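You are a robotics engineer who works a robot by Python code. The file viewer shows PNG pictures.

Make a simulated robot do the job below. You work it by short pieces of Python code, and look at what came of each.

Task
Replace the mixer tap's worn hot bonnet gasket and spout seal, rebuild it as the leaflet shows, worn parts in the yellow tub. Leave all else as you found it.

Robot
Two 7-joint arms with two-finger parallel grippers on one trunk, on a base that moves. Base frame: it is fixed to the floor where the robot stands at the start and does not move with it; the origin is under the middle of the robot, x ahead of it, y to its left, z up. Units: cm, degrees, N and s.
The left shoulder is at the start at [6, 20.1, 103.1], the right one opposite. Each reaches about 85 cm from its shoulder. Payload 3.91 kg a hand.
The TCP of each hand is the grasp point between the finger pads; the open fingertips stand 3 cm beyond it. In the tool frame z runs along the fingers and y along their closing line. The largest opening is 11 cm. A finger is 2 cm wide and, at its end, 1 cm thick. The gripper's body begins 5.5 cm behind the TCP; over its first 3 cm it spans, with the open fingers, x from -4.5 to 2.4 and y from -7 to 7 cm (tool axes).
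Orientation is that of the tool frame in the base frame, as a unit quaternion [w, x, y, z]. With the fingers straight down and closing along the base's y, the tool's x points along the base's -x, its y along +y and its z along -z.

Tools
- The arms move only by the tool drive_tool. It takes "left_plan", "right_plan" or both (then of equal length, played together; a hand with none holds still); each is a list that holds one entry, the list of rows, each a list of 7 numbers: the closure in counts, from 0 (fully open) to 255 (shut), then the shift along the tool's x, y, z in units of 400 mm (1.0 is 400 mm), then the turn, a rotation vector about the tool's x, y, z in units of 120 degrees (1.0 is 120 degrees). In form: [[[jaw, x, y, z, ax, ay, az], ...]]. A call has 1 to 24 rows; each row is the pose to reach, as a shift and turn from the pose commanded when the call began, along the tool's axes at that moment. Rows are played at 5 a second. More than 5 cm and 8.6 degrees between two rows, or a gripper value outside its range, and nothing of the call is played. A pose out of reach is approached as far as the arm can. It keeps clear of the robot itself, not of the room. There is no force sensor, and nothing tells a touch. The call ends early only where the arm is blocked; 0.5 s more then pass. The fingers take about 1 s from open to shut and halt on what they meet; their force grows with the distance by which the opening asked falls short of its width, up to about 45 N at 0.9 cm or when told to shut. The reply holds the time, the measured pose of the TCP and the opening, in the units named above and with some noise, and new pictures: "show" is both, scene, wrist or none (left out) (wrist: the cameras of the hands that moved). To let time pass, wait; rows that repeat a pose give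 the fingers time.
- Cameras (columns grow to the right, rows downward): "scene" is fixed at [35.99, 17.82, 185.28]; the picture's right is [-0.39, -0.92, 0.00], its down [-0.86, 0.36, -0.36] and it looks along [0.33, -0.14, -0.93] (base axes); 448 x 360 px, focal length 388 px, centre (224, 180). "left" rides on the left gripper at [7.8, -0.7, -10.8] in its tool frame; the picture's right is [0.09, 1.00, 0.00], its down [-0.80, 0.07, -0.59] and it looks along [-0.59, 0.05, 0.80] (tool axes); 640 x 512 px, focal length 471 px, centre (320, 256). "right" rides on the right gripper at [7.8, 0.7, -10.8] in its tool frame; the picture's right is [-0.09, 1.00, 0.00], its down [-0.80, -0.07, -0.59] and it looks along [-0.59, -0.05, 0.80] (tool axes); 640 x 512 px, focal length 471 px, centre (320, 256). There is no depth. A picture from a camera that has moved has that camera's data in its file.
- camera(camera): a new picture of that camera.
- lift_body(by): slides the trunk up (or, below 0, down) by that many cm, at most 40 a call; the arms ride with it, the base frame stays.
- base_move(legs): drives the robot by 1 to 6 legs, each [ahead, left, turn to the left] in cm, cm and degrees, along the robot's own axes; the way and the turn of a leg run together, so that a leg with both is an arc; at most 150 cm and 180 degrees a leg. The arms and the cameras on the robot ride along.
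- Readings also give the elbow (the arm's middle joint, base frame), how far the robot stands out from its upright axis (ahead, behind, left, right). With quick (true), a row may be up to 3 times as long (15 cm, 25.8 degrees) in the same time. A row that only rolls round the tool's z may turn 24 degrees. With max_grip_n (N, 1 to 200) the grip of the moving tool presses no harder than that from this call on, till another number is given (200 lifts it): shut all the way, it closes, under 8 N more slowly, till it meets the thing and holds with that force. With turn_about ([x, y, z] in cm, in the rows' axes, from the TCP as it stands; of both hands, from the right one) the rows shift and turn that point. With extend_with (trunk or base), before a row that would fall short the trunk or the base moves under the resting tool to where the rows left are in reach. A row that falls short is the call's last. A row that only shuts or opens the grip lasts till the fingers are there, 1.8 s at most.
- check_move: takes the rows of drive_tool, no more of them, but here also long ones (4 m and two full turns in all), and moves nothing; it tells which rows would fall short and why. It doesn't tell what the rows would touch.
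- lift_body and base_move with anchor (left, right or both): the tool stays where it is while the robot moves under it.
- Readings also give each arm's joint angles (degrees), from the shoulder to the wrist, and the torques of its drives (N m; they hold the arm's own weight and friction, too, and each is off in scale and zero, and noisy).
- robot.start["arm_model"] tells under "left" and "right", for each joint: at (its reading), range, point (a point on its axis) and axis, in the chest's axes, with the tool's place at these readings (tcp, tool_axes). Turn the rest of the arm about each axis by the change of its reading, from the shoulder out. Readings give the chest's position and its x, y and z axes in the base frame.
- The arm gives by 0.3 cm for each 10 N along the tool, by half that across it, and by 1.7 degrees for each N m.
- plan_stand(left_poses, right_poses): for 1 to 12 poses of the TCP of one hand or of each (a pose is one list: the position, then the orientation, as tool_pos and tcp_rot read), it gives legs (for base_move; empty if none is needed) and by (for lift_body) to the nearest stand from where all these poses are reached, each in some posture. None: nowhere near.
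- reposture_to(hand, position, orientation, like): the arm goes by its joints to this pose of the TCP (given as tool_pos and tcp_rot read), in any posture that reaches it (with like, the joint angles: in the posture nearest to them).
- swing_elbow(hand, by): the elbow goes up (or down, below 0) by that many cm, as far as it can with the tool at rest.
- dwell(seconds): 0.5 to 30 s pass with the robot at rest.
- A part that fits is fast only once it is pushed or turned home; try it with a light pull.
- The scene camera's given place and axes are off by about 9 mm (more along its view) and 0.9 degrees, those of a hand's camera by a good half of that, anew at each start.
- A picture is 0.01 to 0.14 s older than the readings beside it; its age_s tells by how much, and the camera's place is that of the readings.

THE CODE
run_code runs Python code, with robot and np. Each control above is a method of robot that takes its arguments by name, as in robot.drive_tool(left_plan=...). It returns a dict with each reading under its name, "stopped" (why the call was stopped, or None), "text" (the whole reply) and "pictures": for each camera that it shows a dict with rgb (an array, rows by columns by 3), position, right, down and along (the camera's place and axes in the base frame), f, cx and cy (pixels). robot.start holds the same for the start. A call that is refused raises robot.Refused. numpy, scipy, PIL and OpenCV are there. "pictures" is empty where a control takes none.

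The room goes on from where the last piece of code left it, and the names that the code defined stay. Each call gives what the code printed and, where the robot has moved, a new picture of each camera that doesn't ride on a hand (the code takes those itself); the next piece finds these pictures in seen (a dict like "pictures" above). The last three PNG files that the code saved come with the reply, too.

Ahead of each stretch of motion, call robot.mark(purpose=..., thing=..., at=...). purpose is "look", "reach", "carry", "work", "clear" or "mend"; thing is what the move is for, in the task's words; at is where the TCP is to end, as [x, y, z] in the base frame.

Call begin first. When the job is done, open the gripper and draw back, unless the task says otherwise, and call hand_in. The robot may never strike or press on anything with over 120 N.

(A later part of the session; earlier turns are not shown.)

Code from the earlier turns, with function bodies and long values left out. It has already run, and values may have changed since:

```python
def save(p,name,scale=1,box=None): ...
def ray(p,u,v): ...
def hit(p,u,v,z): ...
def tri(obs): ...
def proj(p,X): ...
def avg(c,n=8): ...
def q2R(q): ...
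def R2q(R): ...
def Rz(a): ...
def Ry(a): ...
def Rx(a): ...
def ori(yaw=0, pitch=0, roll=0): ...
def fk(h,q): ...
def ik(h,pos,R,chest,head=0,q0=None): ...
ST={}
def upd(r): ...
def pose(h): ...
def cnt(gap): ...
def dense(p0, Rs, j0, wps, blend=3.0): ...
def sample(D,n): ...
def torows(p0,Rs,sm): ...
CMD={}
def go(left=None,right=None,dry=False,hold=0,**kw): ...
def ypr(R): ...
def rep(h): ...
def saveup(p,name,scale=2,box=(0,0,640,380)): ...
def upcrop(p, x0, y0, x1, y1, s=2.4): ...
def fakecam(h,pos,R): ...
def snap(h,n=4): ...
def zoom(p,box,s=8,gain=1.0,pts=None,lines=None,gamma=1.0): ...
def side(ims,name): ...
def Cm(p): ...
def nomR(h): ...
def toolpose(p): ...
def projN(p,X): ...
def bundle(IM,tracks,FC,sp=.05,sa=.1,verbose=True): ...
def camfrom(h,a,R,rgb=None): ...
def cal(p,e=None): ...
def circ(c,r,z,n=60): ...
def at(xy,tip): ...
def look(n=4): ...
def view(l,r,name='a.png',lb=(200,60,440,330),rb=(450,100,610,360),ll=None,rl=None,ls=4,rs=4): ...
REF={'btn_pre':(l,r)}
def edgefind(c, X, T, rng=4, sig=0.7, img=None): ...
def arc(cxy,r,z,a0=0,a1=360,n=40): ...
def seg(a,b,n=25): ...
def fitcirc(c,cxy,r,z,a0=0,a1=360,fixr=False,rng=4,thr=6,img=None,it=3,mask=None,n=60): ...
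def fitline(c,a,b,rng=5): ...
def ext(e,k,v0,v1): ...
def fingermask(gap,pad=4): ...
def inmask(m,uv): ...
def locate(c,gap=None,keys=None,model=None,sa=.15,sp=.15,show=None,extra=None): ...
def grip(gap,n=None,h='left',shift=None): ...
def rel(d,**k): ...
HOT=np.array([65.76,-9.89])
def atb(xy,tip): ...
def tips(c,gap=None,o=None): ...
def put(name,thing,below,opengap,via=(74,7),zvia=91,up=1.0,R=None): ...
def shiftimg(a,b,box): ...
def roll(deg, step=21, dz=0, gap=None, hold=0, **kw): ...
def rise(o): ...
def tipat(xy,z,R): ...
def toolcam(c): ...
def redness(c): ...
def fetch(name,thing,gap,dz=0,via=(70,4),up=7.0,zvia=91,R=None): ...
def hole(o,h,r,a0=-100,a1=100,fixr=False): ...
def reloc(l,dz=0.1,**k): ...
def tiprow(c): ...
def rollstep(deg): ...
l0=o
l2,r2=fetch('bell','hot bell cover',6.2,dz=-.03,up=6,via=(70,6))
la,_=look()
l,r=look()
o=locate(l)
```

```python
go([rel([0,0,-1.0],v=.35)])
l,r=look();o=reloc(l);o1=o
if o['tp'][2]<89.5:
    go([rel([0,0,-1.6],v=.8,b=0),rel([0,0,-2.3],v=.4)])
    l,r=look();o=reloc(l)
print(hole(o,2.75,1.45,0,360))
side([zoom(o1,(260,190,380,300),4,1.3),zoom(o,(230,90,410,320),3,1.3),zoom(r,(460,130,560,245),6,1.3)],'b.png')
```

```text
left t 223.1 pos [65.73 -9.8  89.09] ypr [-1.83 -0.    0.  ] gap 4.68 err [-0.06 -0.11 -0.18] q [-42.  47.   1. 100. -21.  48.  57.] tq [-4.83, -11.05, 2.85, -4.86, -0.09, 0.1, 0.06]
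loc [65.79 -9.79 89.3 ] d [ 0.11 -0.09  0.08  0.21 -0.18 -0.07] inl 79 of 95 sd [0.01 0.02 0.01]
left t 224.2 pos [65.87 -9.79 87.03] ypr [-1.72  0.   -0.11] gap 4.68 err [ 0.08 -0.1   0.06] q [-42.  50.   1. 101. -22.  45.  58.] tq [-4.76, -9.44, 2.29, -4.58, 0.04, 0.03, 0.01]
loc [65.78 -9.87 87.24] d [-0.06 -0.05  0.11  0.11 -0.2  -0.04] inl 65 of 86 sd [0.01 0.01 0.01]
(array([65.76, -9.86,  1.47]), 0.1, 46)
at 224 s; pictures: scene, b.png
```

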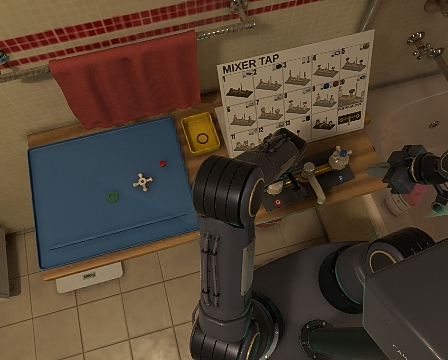

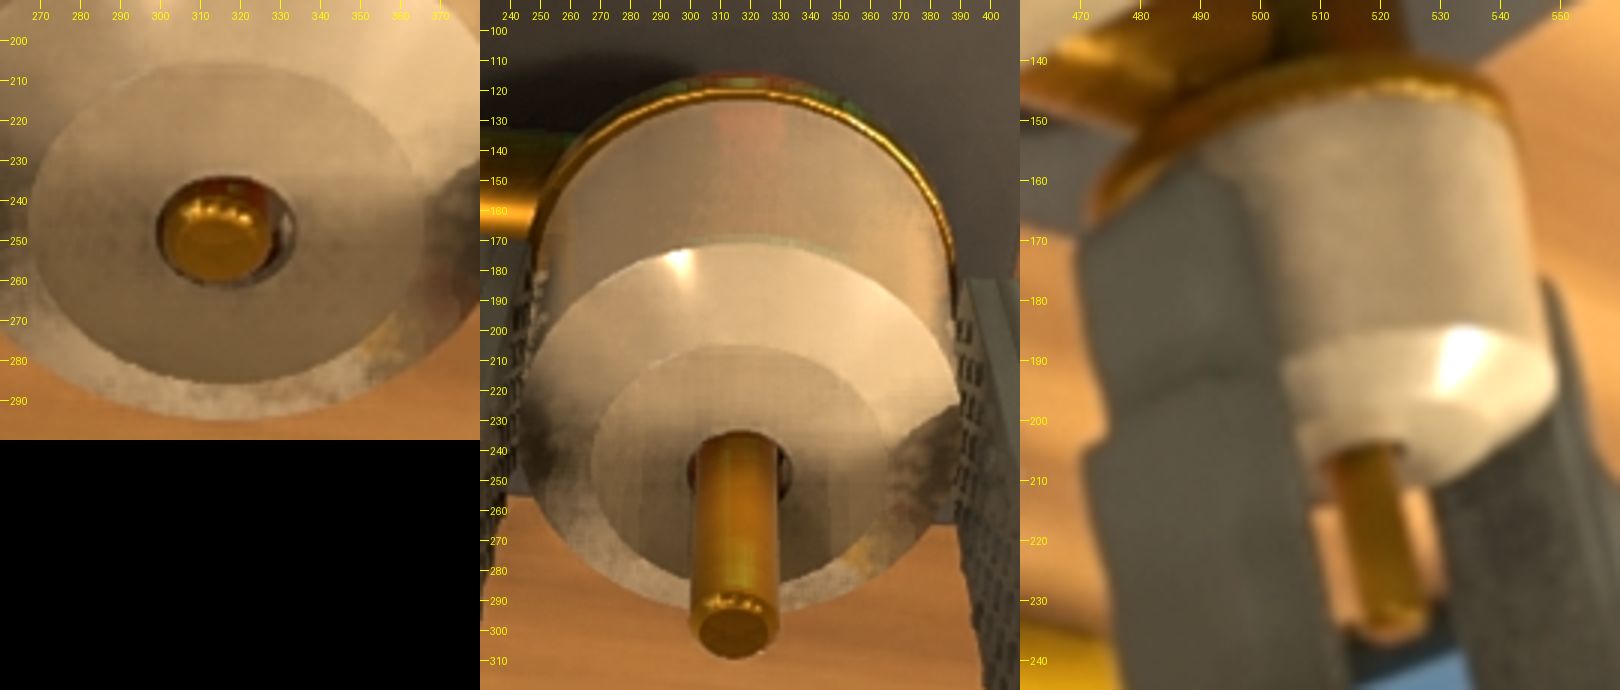

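```python
robot.mark(purpose='work',thing='hot bell cover',at=list(CMD['left'][0]))
go([rel([0,0,-.15],v=.3)])
l,r1=look();o1=reloc(l)
go([rel([0,0,.58],v=.3)])
l,r2=look();o2=reloc(l)
print('flange',shiftimg(o1,o2,(270,105,365,122)),'bell',shiftimg(o1,o2,(270,200,365,228)))
side([zoom(REF['bell_g'][1],(490,130,560,245),7,1.3),zoom(r1,(490,130,560,245),7,1.3),zoom(r2,(490,130,560,245),7,1.3)],'b.png')
```

```text
left t 224.6 pos [65.87 -9.8  87.03] ypr [-1.72  0.   -0.11] gap 4.68 err [ 0.08 -0.11  0.21] q [-42.  50.   1. 101. -22.  45.  58.] tq [-4.6, -8.05, 2.9, -4.02, 0.14, -0.13, 0.02]
loc [65.78 -9.87 87.24] d [-0.06 -0.05  0.11  0.13 -0.2  -0.05] inl 65 of 87 sd [0.01 0.01 0.01]
left t 225.3 pos [65.86 -9.8  87.16] ypr [-1.83  0.   -0.11] gap 4.68 err [ 0.07 -0.11 -0.24] q [-42.  50.   1. 101. -22.  46.  58.] tq [-4.67, -11.35, 3.06, -5.1, 0.02, 0.21, 0.01]
loc [65.8  -9.83 87.38] d [-0.02 -0.03  0.08  0.36 -0.22 -0.01] inl 69 of 88 sd [0.01 0.01 0.01]
flange [-0.52 -2.82  0.88] bell [-0.07 -0.03  1.  ]
at 225 s; pictures: scene, b.png
```

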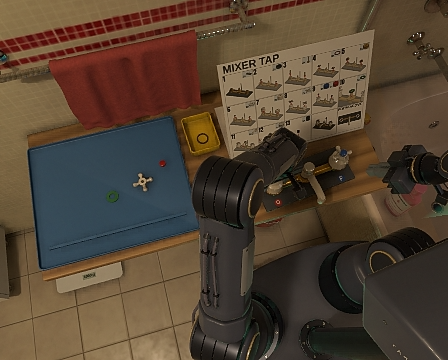

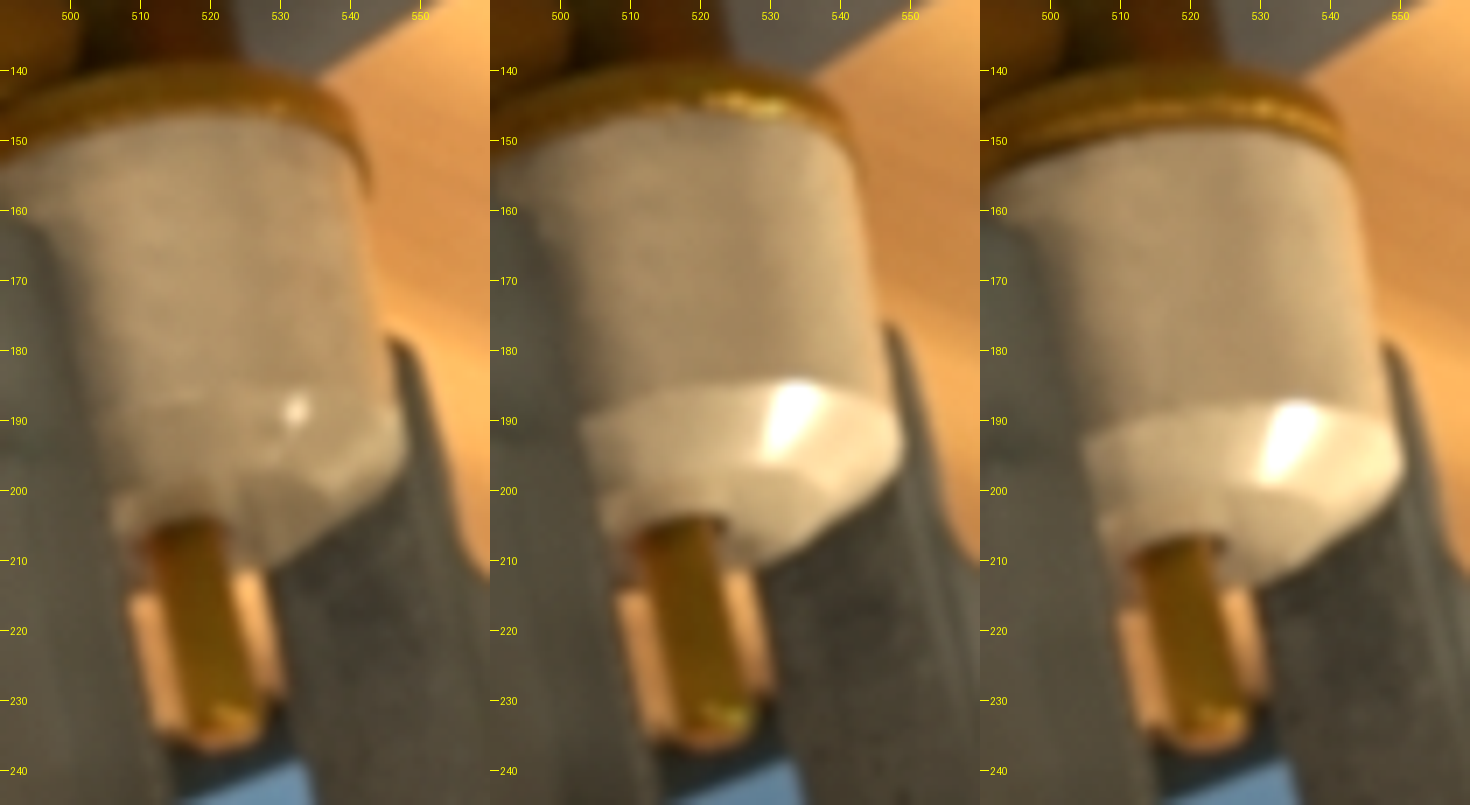

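```python
go([rel([0,-.04,-.35],v=.3)])
robot.mark(purpose='clear',thing='hot bell cover',at=list(CMD['left'][0]+[0,0,7]))
grip(6.2)
l,r=look();o=reloc(l);REF['bell_seated']=(o,r);print(fitcirc(o,HOT,1.45,87.1,0,360,rng=4),fitcirc(REF['bell_pre'][0],HOT,1.45,87.1,0,360,rng=4))
l2,r2=fetch('handle','hot handle',7.0,dz=0.1,up=7,via=(72,6))
print(shiftimg(REF['handle_put'][0],l2,(280,185,355,250)),shiftimg(REF['handle_put0'][0],l2,(280,185,355,250)))
side([zoom(o,(230,90,410,320),3,1.3),zoom(REF['handle_put0'][0],(210,110,420,310),3,1.2),zoom(l2,(210,110,420,310),3,1.2)],'a.png')
```

```text
left t 225.9 pos [65.84 -9.78 86.92] ypr [-1.72  0.   -0.11] gap 4.68 err [ 0.05 -0.05 -0.13] q [-42.  50.   0. 101. -22.  45.  58.] tq [-4.7, -9.7, 3.2, -4.63, 0.13, -0.07, -0.03]
left t 226.7 pos [65.79 -9.85 86.79] ypr [-1.95 -0.    0.  ] gap 6.17 err [ 0.   -0.12 -0.26] q [-42.  50.   0. 101. -22.  45.  58.] tq [-4.78, -11.18, 2.96, -4.64, -0.02, 0.06, 0.0]
loc [65.8 -9.9 87. ] d [ 0.03 -0.05  0.14  0.45 -0.12 -0.02] inl 78 of 87 sd [0.01 0.01 0.01]
(array([65.65, -9.94,  1.45]), 0.1, 40) (array([65.69, -9.93,  1.45]), 0.14, 39)
left t 230.2 pos [82.14 23.4  82.71] ypr [-1.83  0.   -0.23] gap 6.99 err [ 0.14 -0.1  -0.21] q [  2.  46.  -6.  87. -21.  47.   7.] tq [-6.15, -12.51, 3.14, -5.24, 0.1, 0.21, -0.01]
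[-1.06 -0.26  0.99] [-2.33  1.91  0.99]
at 230 s; pictures: scene, a.png
```

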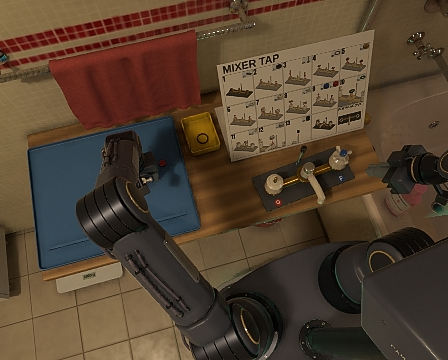

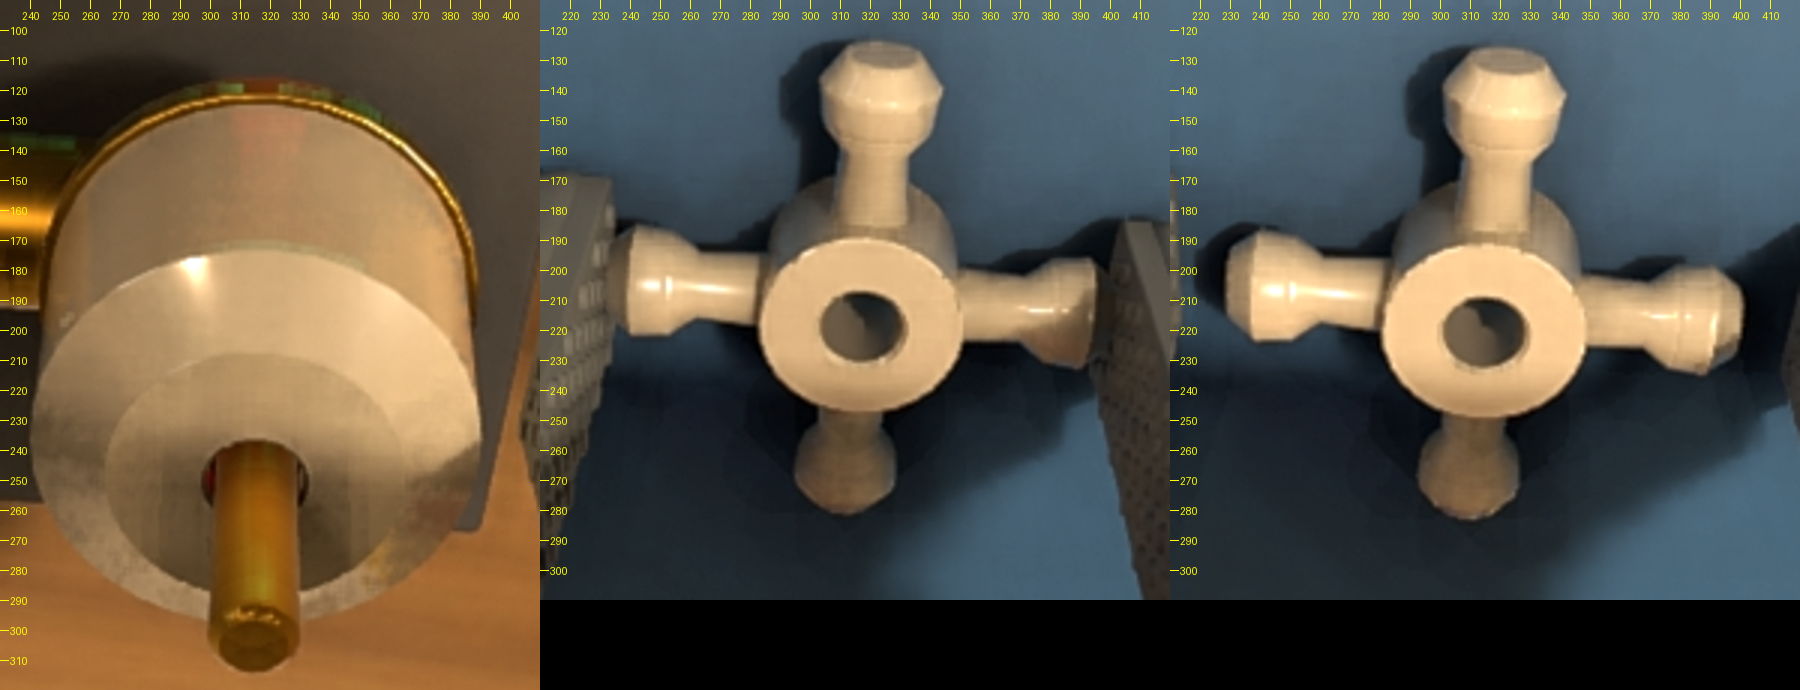

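```python
grip(0,30,shift=[0,-.05,0])
la,_=look();print(shiftimg(REF['handle_put0'][0],la,(280,185,355,250)))
robot.mark(purpose='carry',thing='hot handle',at=at(HOT,87.3))
go([rel([0,0,4.5],b=2,v=2.5),dict(p=at((70,3),92.3),b=7),dict(p=atb(HOT,92.3),b=1.2),dict(p=atb(HOT,89.85),v=1.2)])
l,r=look();o=locate(l);REF['handle_over']=(o,r)
for k in('handle_g','handle_up','handle_over'): oo=REF[k][0];print(k,oo['tp'],hole(oo,1.35,1.08,0,360))
print(hole(toolcam(la),1.35,1.08,0,360))
view(o,r,'b.png',lb=(260,160,380,270),rb=(470,180,580,290),ls=7,rs=7)
```

```text
left t 231.7 pos [82.09 23.4  82.61] ypr [-1.83  0.12 -0.34] gap 5.5 err [ 0.09 -0.05 -0.31] q [  2.  46.  -6.  87. -21.  47.   7.] tq [-7.35, -12.92, 2.84, -4.89, 0.01, 0.16, 0.05]
[-0.22  2.66  0.99]
left t 234.9 pos [65.9  -9.6  92.53] ypr [-1.83  0.12 -0.23] gap 5.5 err [ 0.11  0.09 -0.29] q [-42.  43.   2.  99. -19.  54.  56.] tq [-4.58, -10.56, 2.94, -5.46, -0.1, 0.08, 0.02]
loc [65.78 -9.8  92.81] d [-0.01 -0.11 -0.01 -0.02 -0.25 -0.36] inl 84 of 98 sd [0.02 0.02 0.01]
handle_g [65.85 -9.83 90.3 ] (array([65.74, -9.83,  1.05]), 0.21, 52)
handle_up [65.66 -9.93 93.38] (array([65.54, -9.93,  1.09]), 0.37, 45)
handle_over [65.78 -9.8  92.81] (array([65.75, -9.8 ,  1.1 ]), 0.35, 54)
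(array([-0.02,  0.  ,  1.11]), 0.16, 60)
at 235 s; pictures: scene, b.png
```

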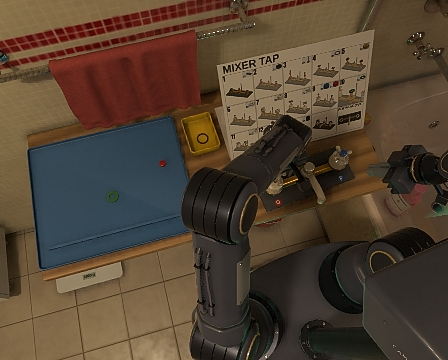

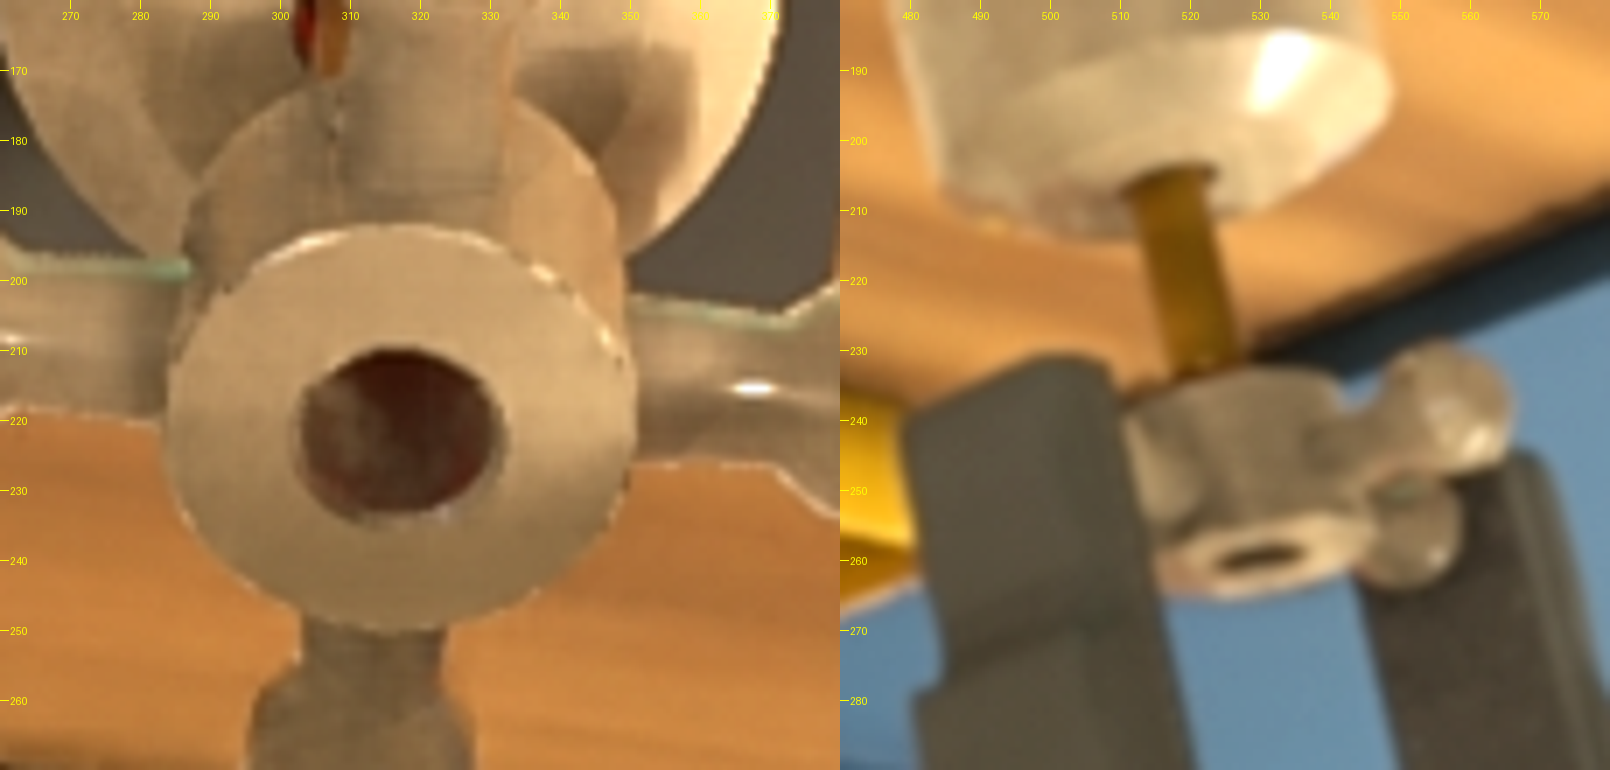

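```python
z0=o['tp'][2]
go([rel([0,-.07,-.08],v=.1,b=0),rel([0,-.07,-.8],v=.25)])
l,r=look();o=reloc(l);o1=o;print(hole(o,1.35,1.08,0,360))
if o['tp'][2]<z0-.65:
    go([rel([0,0,-1.4],v=.7,b=0),rel([0,0,-2.15],v=.35)])
    l,r=look();o=reloc(l)
print(hole(o,1.35,1.08,0,360))
side([zoom(o1,(260,160,380,270),4,1.3),zoom(o,(220,90,420,300),3,1.3),zoom(r,(470,170,570,260),6,1.3)],'b.png')
```

```text
left t 236.1 pos [65.87 -9.7  91.75] ypr [-1.83  0.12 -0.34] gap 5.5 err [ 0.08  0.06 -0.27] q [-42.  44.   2.  99. -19.  52.  56.] tq [-4.63, -10.32, 2.79, -5.38, -0.03, 0.11, -0.02]
loc [65.85 -9.88 92.03] d [-0.04 -0.08  0.12  0.12 -0.16 -0.07] inl 82 of 88 sd [0.02 0.02 0.01]
(array([65.83, -9.88,  1.1 ]), 0.33, 53)
left t 237.5 pos [65.9  -9.98 90.01] ypr [-1.83  0.01 -0.46] gap 5.5 err [ 0.11 -0.22  0.14] q [-42.  46.   1. 100. -20.  50.  56.] tq [-3.35, -8.44, 1.92, -3.95, -0.1, 0.1, 0.0]
loc [ 65.78 -10.01  90.19] d [-0.03 -0.02  0.07  0.3  -0.06  0.01] inl 80 of 96 sd [0.02 0.02 0.01]
(array([ 65.74, -10.  ,   1.09]), 0.4, 58)
at 238 s; pictures: scene, b.png
```

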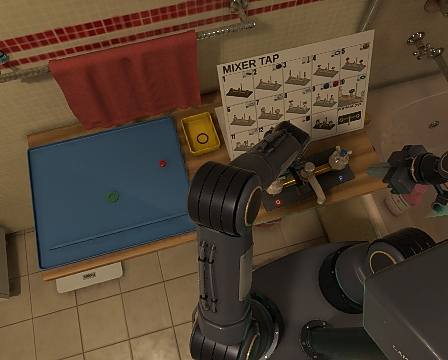

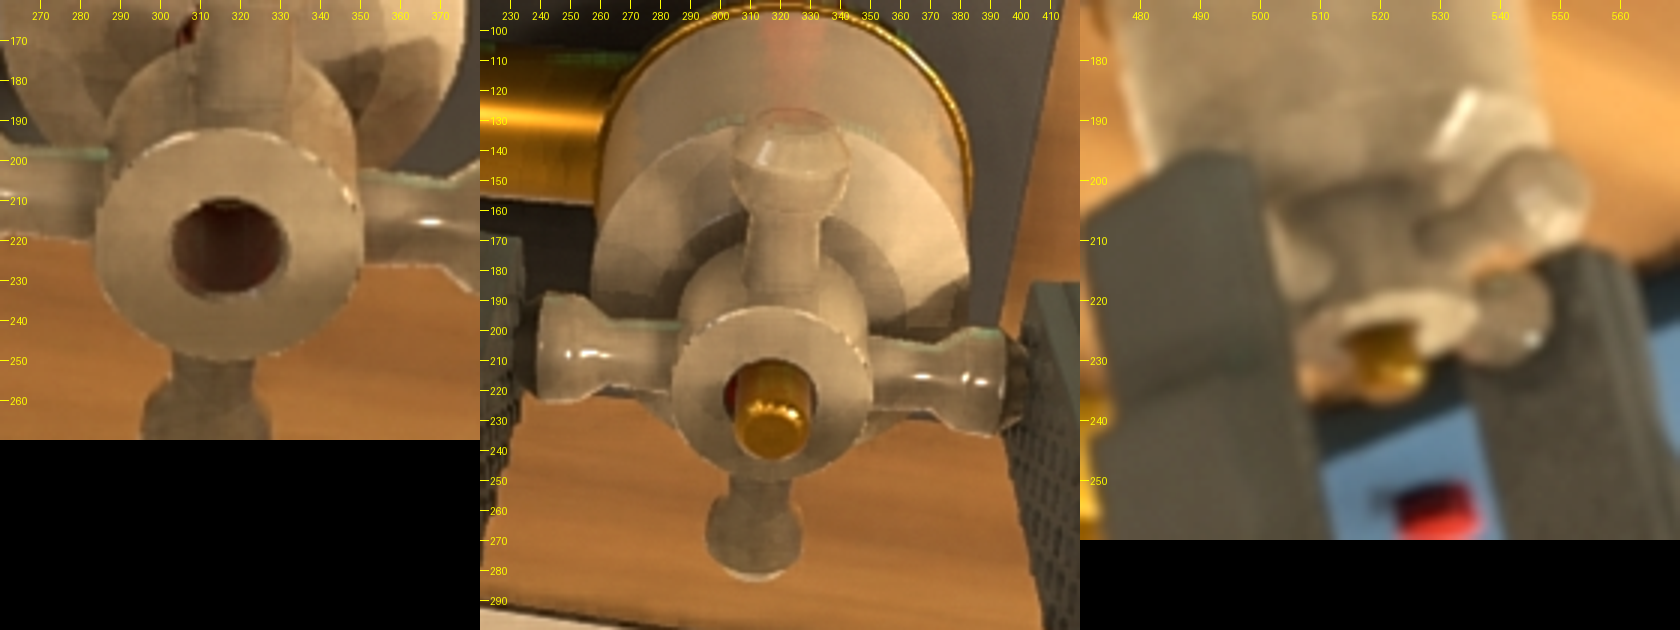

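```python
robot.mark(purpose='clear',thing='hot handle',at=list(CMD['left'][0]+[0,0,4]))
go([rel([0,.07,.3],v=.2)])
grip(7.0)
l,r=look();o=reloc(l);REF['handle_seated']=(o,r)
for k in('handle_pre','handle_seated'):
    oo=REF[k][0];print(k,fitcirc(oo,HOT,1.08,88.65,0,360,rng=4),fitcirc(oo,HOT,.3,89.35,0,360,rng=4))
l2,r2=fetch('btn','red hot button',3.2,dz=0.12,up=4.5,via=(75,7),R=ori(0))
print(shiftimg(REF['btn_put'][0],l2,(292,175,342,232)),shiftimg(REF['btn_hov'][0],l2,(297,175,338,232)))
side([zoom(o,(220,90,420,300),4,1.3),zoom(REF['btn_hov'][0],(255,150,385,260),4,1.4),zoom(l2,(255,150,385,260),4,1.4)],'a.png')
```

```text
left t 238.0 pos [65.91 -9.98 90.01] ypr [-1.83  0.   -0.23] gap 5.5 err [ 0.12 -0.29 -0.16] q [-42.  46.   1. 100. -20.  50.  56.] tq [-4.22, -10.97, 2.2, -4.51, -0.18, 0.24, 0.05]
left t 238.8 pos [65.77 -9.84 89.97] ypr [-1.83 -0.11 -0.23] gap 7.0 err [-0.02 -0.15 -0.2 ] q [-42.  46.   1. 100. -20.  50.  56.] tq [-4.39, -11.12, 3.06, -4.89, 0.0, 0.21, 0.03]
loc [65.86 -9.91 90.16] d [ 0.07 -0.1   0.05  0.35  0.02 -0.07] inl 87 of 96 sd [0.02 0.02 0.01]
handle_pre (array([65.72, -9.92,  1.06]), 0.31, 50) (array([65.68, -9.94,  0.32]), 0.35, 60)
handle_seated (array([65.73, -9.97,  1.08]), 0.34, 57) (array([65.71, -9.93,  0.32]), 0.19, 55)
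left t 242.0 pos [85.51 16.28 82.64] ypr [-0.34  0.23  0.12] gap 3.15 err [ 0.01 -0.22 -0.2 ] q [ -5.  53.  -5.  79. -21.  50.  15.] tq [-6.71, -13.79, 2.71, -5.11, -0.1, 0.11, 0.02]
[-4.37  0.93  0.98] [-5.18  3.1   0.79]
at 242 s; pictures: scene, a.png
```

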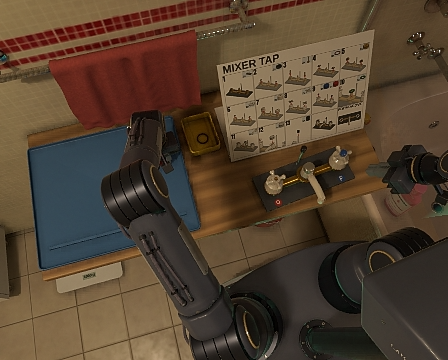

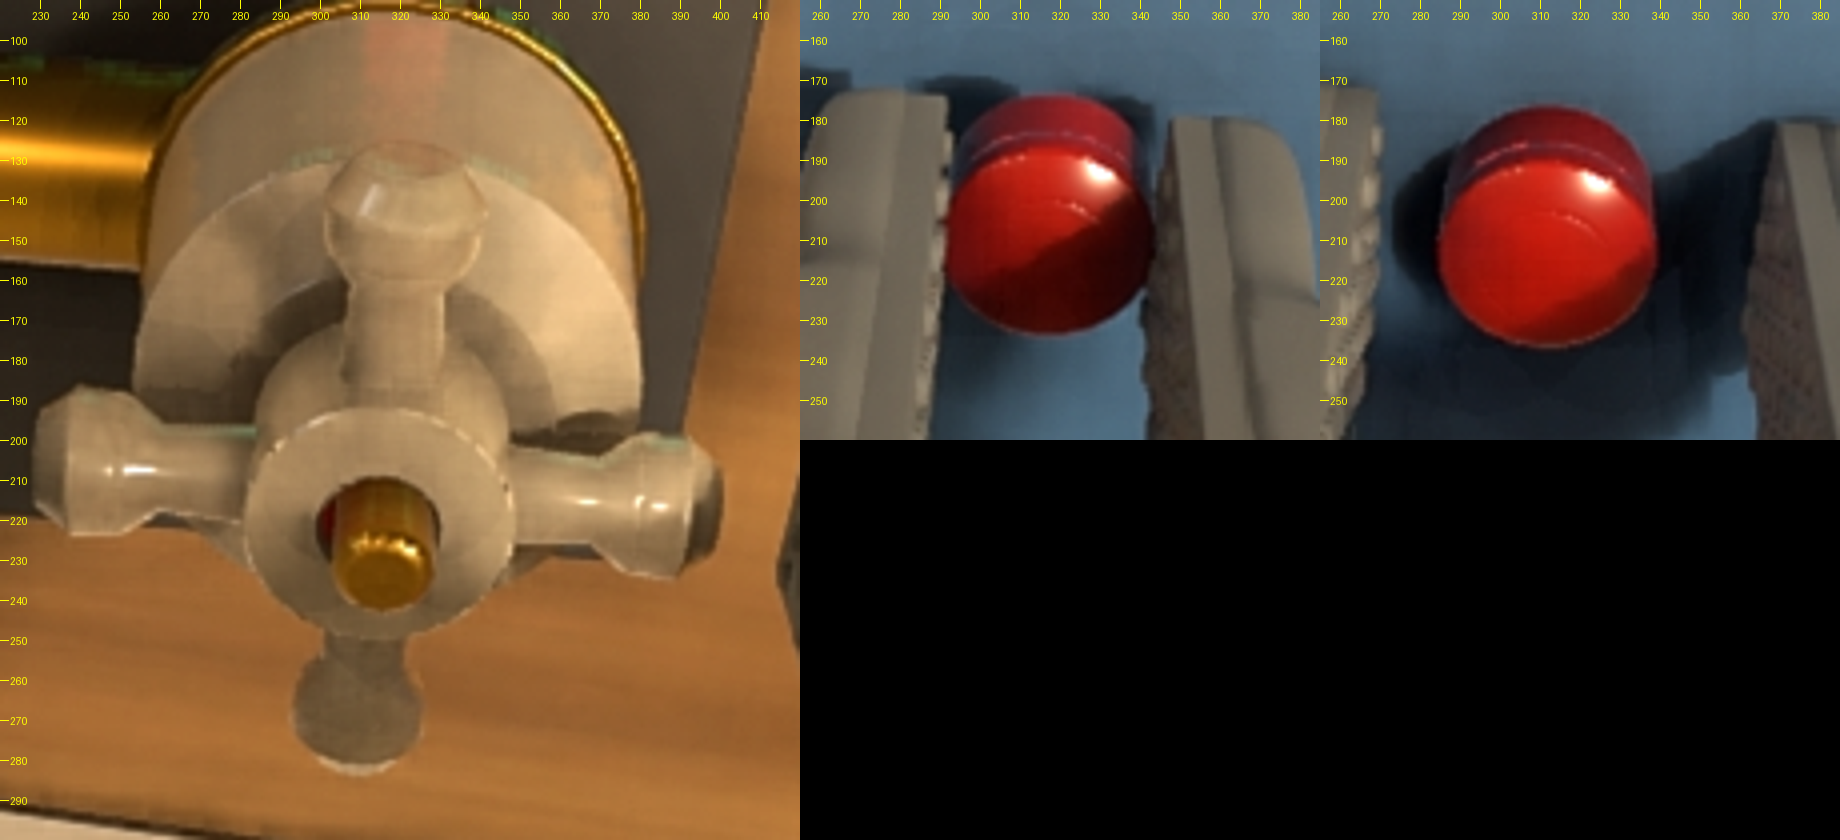

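```python
grip(0,40,shift=[.06,-.12,0])
la,_=look();print(shiftimg(REF['btn_hov'][0],la,(297,175,338,232)))
BIAS=np.array([-.03,.15,-.03])
robot.mark(purpose='carry',thing='red hot button',at=at(HOT,88.85))
go([rel([0,0,4.5],b=2,v=2.5),dict(p=at((71,3),92.3),b=7),dict(p=atb(HOT,92.3),b=1.2),dict(p=atb(HOT,89.85),v=1.2)])
l,r=look();o=locate(l);REF['btn_over']=(o,r)
for k in('btn_g','btn_up','btn_over'): oo=REF[k][0];print(k,oo['tp'],hole(oo,.73,.89,-65,65,True),hole(oo,-.22,.89,125,235,True))
view(o,r,'b.png',lb=(260,140,380,250),rb=(480,190,570,280),ls=7,rs=8)
```

```text
left t 243.3 pos [85.6  16.26 82.68] ypr [-0.23 -0.11  0.11] gap 1.72 err [ 0.04 -0.12 -0.16] q [ -5.  53.  -5.  78. -21.  51.  15.] tq [-6.74, -13.12, 3.23, -5.25, -0.03, 0.08, 0.0]
[-1.2   2.4   0.91]
left t 246.3 pos [65.87 -9.84 92.72] ypr [-0.23 -0.34 -0.23] gap 1.72 err [ 0.14 -0.1  -0.1 ] q [-43.  44.   1.  98. -19.  54.  57.] tq [-4.07, -10.74, 2.96, -5.21, -0.06, 0.06, -0.05]
loc [65.83 -9.99 92.86] d [ 0.1  -0.25  0.04  0.02 -0.05 -0.34] inl 78 of 95 sd [0.02 0.02 0.01]
btn_g [65.84 -9.88 91.87] (array([65.76, -9.88,  0.89]), 0.17, 60) (array([65.78, -9.87,  0.89]), 0.14, 60)
btn_up [65.89 -9.99 93.36] (array([65.82, -9.98,  0.89]), 0.05, 60) (array([65.83, -9.98,  0.89]), 0.16, 54)
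btn_over [65.83 -9.99 92.86] (array([65.85, -9.99,  0.89]), 0.06, 60) (array([65.85, -9.99,  0.89]), 0.12, 55)
at 246 s; pictures: scene, b.png
```

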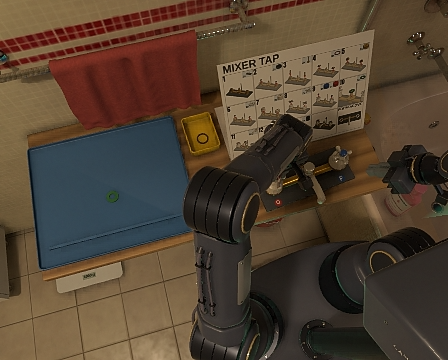

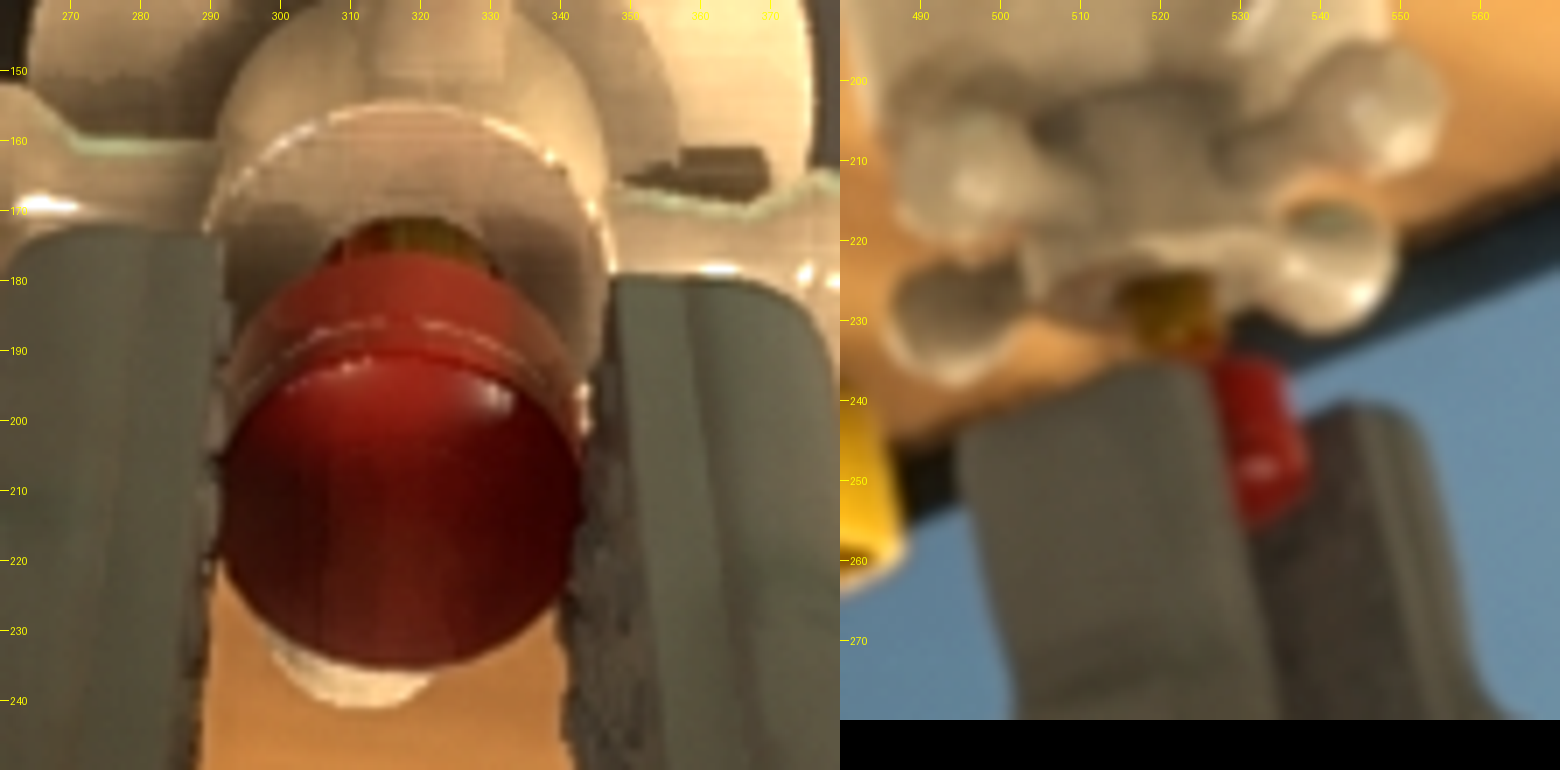

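```python
z0=o['tp'][2]
go([rel([-.04,.07,-.08],v=.1,b=0),rel([-.04,.07,-.65],v=.2)])
l,r=look();o=reloc(l);print(hole(o,.73,.89,-65,65,True),hole(o,-.22,.89,125,235,True))
view(o,r,'b.png',lb=(260,140,380,250),rb=(480,190,570,280),ls=6,rs=7)
```

```text
left t 247.8 pos [65.9  -9.66 91.96] ypr [-0.34 -0.23 -0.23] gap 1.72 err [ 0.21  0.01 -0.21] q [-43.  44.   1.  99. -19.  52.  57.] tq [-3.93, -10.22, 2.81, -4.99, -0.12, 0.08, -0.02]
loc [65.8  -9.81 92.2 ] d [-0.03 -0.1   0.13  0.08 -0.17 -0.07] inl 80 of 92 sd [0.02 0.02 0.01]
(array([65.82, -9.82,  0.89]), 0.08, 60) (array([65.83, -9.82,  0.89]), 0.19, 60)
at 248 s; pictures: scene, b.png
```

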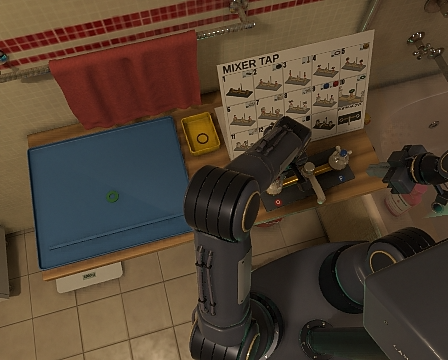

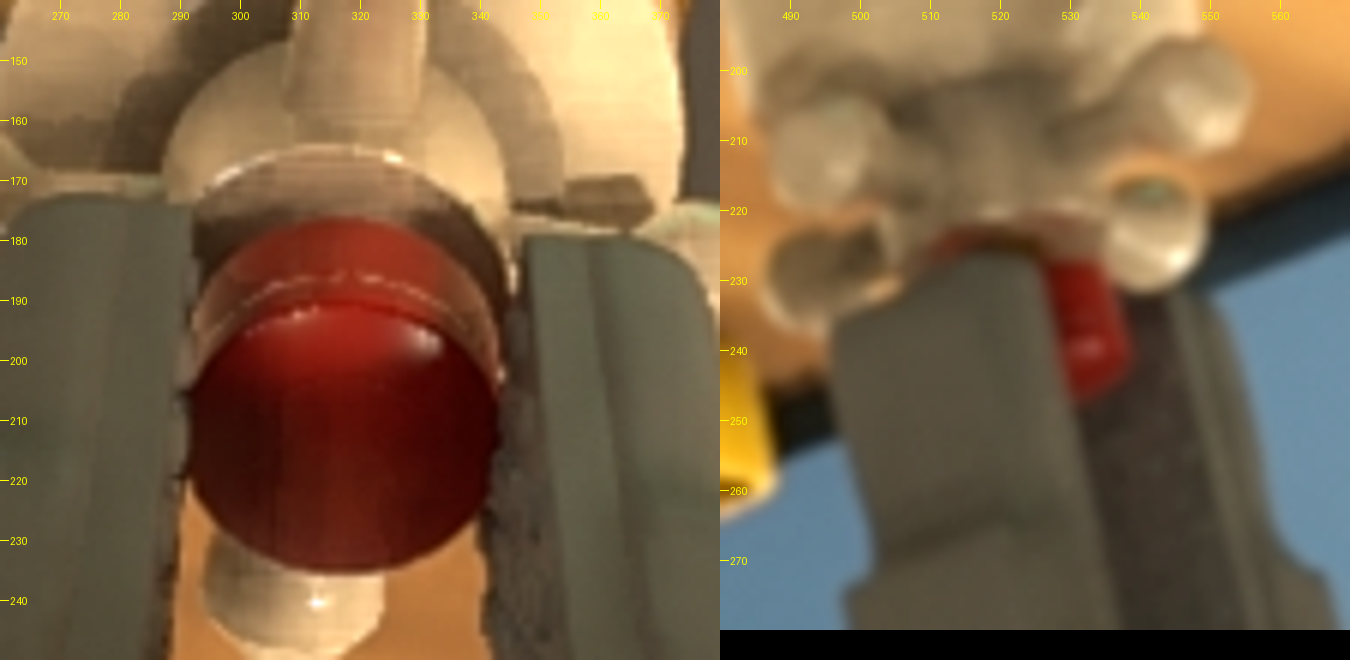

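```python
robot.mark(purpose='work',thing='red hot button',at=at(HOT,88.85))
go([rel([-.02,-.03,-.8],v=.22)])
l,r=look();o=reloc(l);REF['btn_press']=(o,r);print(hole(o,.73,.89,-65,65,True),hole(o,-.22,.89,125,235,True))
side([zoom(REF['btn_g'][0],(270,145,370,250),6,1.5),zoom(o,(270,145,370,250),6,1.5),zoom(REF['btn_g'][1],(505,205,555,255),6,1.3),zoom(r,(505,205,555,255),6,1.3)],'b.png')
```

```text
left t 249.0 pos [65.82 -9.84 91.57] ypr [-0.23  0.   -0.23] gap 1.72 err [ 0.15 -0.14  0.2 ] q [-43.  45.   1.  99. -19.  52.  57.] tq [-3.15, -7.55, 2.75, -2.42, 0.22, 0.1, -0.03]
loc [65.72 -9.88 91.83] d [-0.05 -0.09  0.11  0.12 -0.22 -0.18] inl 78 of 89 sd [0.02 0.02 0.01]
(array([65.75, -9.88,  0.89]), 0.12, 60) (array([65.77, -9.88,  0.89]), 0.13, 60)
at 249 s; pictures: scene, b.png
```

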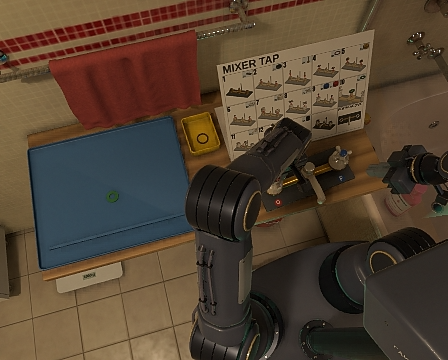

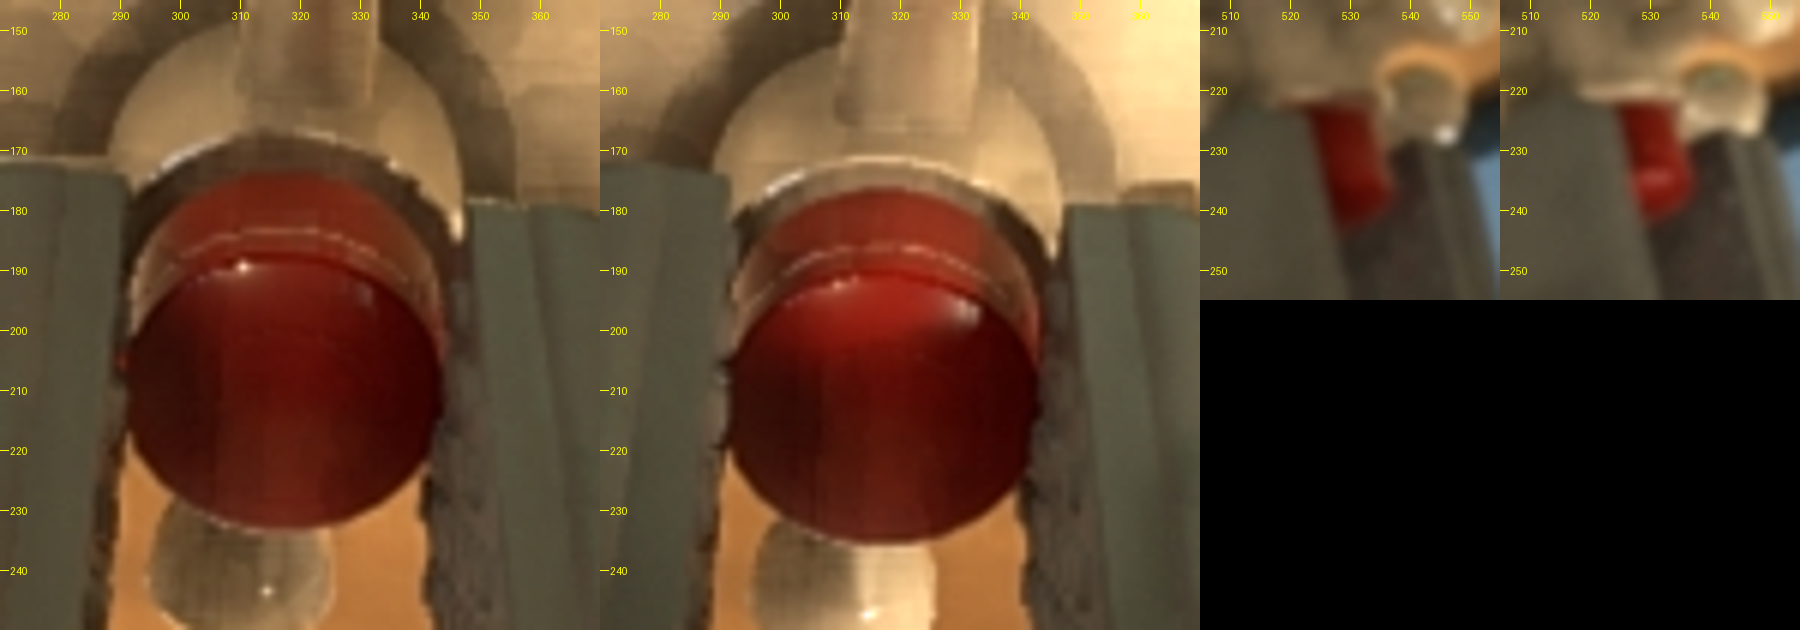

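```python
o1=o
go([rel([0,0,.53],v=.25)])
l,r=look();o=reloc(l);print('bell',shiftimg(o1,o,(275,72,365,100)),'btn',shiftimg(o1,o,(297,180,338,232)))
side([zoom(o,(270,145,370,250),6,1.5),zoom(r,(505,205,555,255),8,1.3)],'b.png')
```

```text
left t 250.0 pos [65.69 -9.93 91.72] ypr [-0.34 -0.11 -0.11] gap 1.72 err [ 0.02 -0.23 -0.18] q [-43.  44.   1.  99. -19.  52.  57.] tq [-5.2, -10.15, 3.11, -5.52, 0.1, 0.32, 0.05]
loc [65.71 -9.85 91.87] d [ 0.03  0.03  0.07  0.14 -0.2  -0.1 ] inl 82 of 90 sd [0.02 0.02 0.01]
bell [-0.91  0.93  0.99] btn [ 0.04 -0.    1.  ]
at 250 s; pictures: scene, b.png
```

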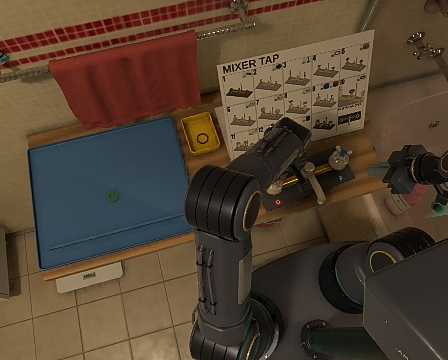

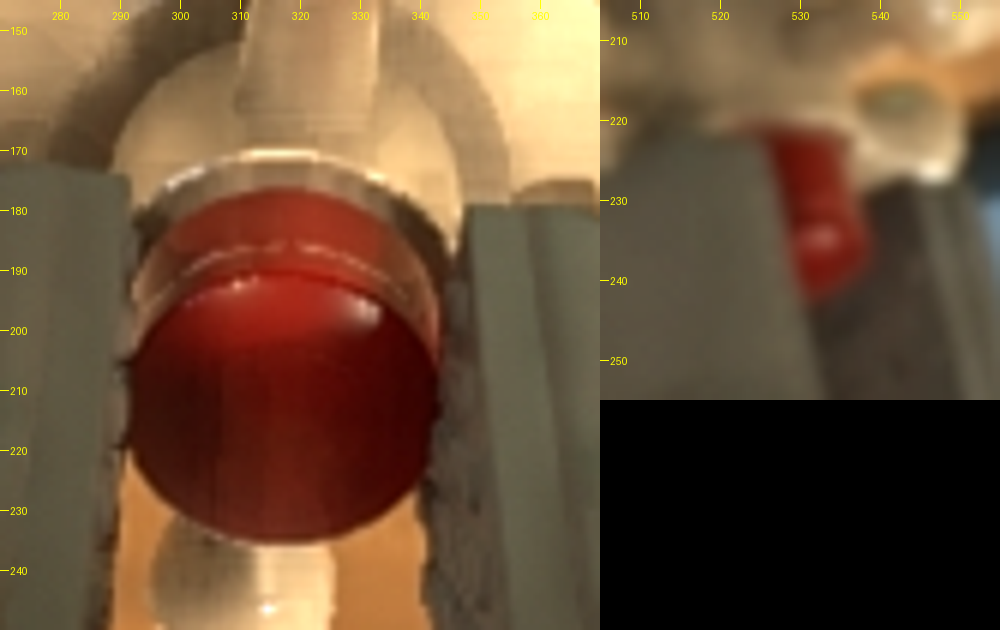

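```python
o2=o
go([rel([0,0,.15],v=.15)])
l,r=look();o=reloc(l);print('bell',shiftimg(o2,o,(275,72,365,100)),'btn',shiftimg(o2,o,(297,180,338,232)),CMD['left'][0])
side([zoom(o,(270,145,370,250),6,1.5),zoom(r,(505,205,555,255),8,1.3)],'b.png')
```

```text
left t 250.5 pos [65.66 -9.89 91.8 ] ypr [-0.34 -0.11 -0.  ] gap 1.72 err [-0.01 -0.19 -0.25] q [-43.  44.   1.  99. -19.  52.  57.] tq [-5.41, -10.54, 3.27, -6.26, 0.11, 0.26, 0.02]
loc [65.69 -9.88 92.05] d [-0.01 -0.03  0.13  0.12 -0.19 -0.07] inl 82 of 92 sd [0.02 0.02 0.01]
bell [ 0.47 -1.03  0.97] btn [-0.1  -0.01  0.99] [65.67 -9.7  92.05]
at 251 s; pictures: scene, b.png
```

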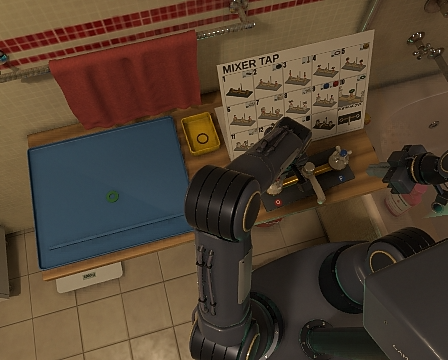

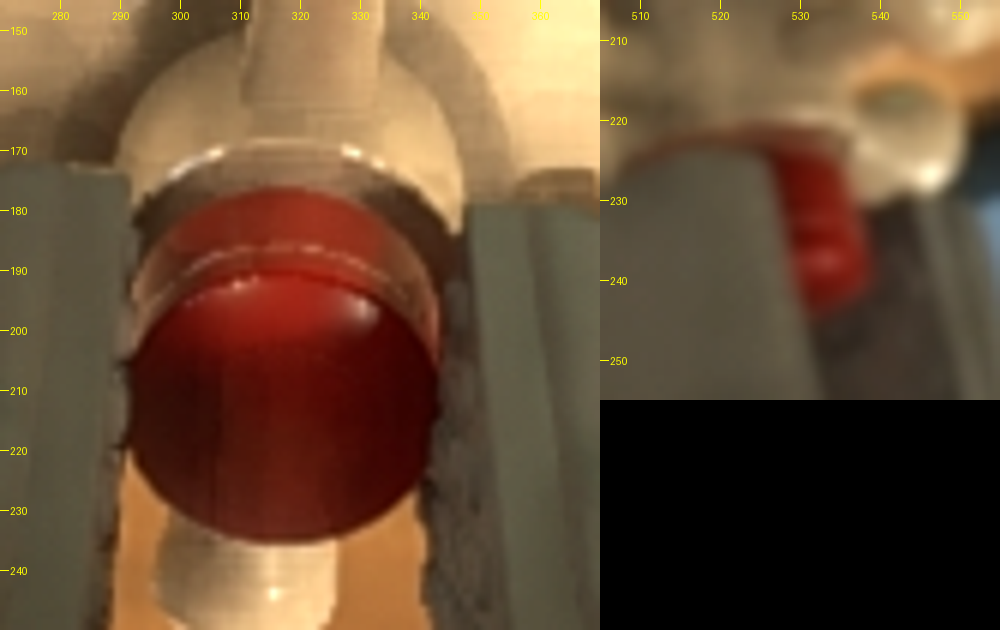

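```python
robot.mark(purpose='work',thing='red hot button',at=at(HOT,88.85))
go([rel([0,0,.9],v=.5)],max_grip_n=60)
l,r=look();o=reloc(l);print(hole(o,.73,.89,-65,65,True),hole(o,-.22,.89,125,235,True))
view(o,r,'b.png',lb=(260,140,380,250),rb=(480,190,570,280),ls=5,rs=6)
```

```text
left t 251.2 pos [65.61 -9.83 92.71] ypr [-0.34 -0.23 -0.12] gap 1.72 err [-0.06 -0.13 -0.24] q [-43.  43.   1.  98. -19.  54.  57.] tq [-4.34, -11.04, 2.95, -5.16, 0.05, 0.2, 0.01]
loc [65.67 -9.89 92.98] d [ 0.01 -0.07  0.1   0.07 -0.1  -0.08] inl 87 of 99 sd [0.02 0.02 0.01]
(array([65.69, -9.9 ,  0.89]), 0.05, 60) (array([65.69, -9.89,  0.89]), 0.25, 49)
at 251 s; pictures: scene, b.png
```

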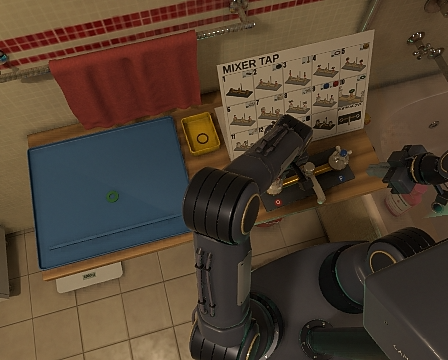

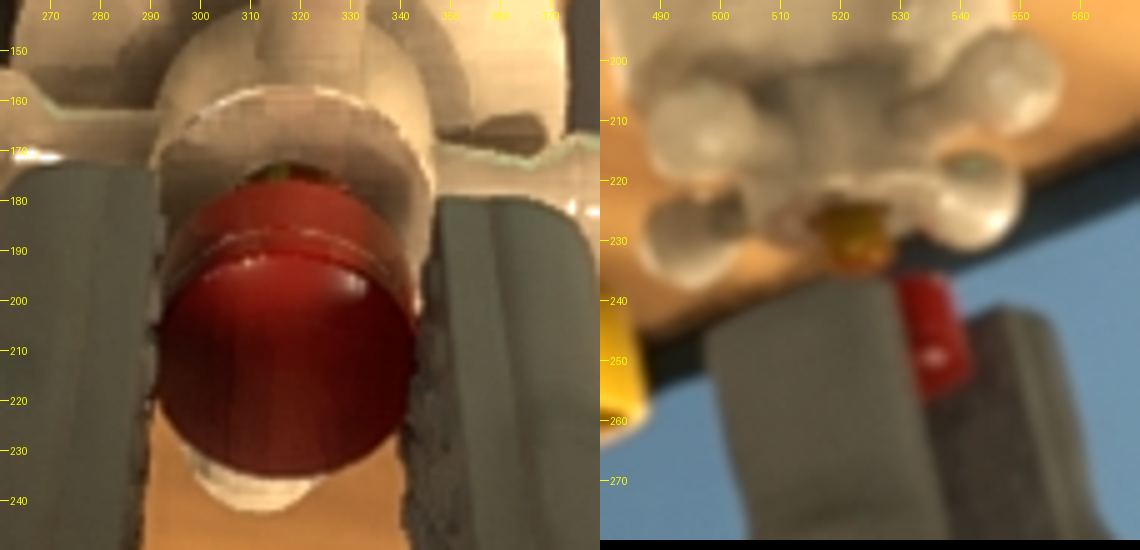

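```python
import io,contextlib
def quiet(f,*a,**k):
    with contextlib.redirect_stdout(io.StringIO()): return f(*a,**k)
for d in([.04,0,-.85],[0,0,-.25],[0,0,-.25],[0,0,-.35],[0,0,-.35]):
    quiet(go,[rel(d,v=.3)])
    l,r=look();o=quiet(reloc,l)
    print('cmd',CMD['left'][0][2].round(2),'loc',o['tp'],'btn in hand',shiftimg(o1,o,(297,180,338,232)),'tq',ST['left_joint torques'][1],ST['left_joint torques'][3])
side([zoom(o1,(270,145,370,250),6,1.5),zoom(o,(270,145,370,250),6,1.5),zoom(r,(505,205,555,255),8,1.3)],'b.png')
```

```text
cmd 92.1 loc [65.69 -9.86 92.2 ] btn in hand [ 0.02 -0.01  0.99] tq -10.47 -4.94
cmd 91.85 loc [65.69 -9.92 91.95] btn in hand [ 0.08 -0.    0.99] tq -10.38 -5.06
cmd 91.6 loc [65.71 -9.89 91.84] btn in hand [0.04 0.   1.  ] tq -8.69 -4.63
cmd 91.25 loc [65.73 -9.9  91.81] btn in hand [ 0.05 -0.    0.99] tq -5.28 -2.41
cmd 90.9 loc [65.71 -9.88 91.81] btn in hand [0.03 0.03 0.99] tq -2.92 0.15
at 255 s; pictures: scene, b.png
```

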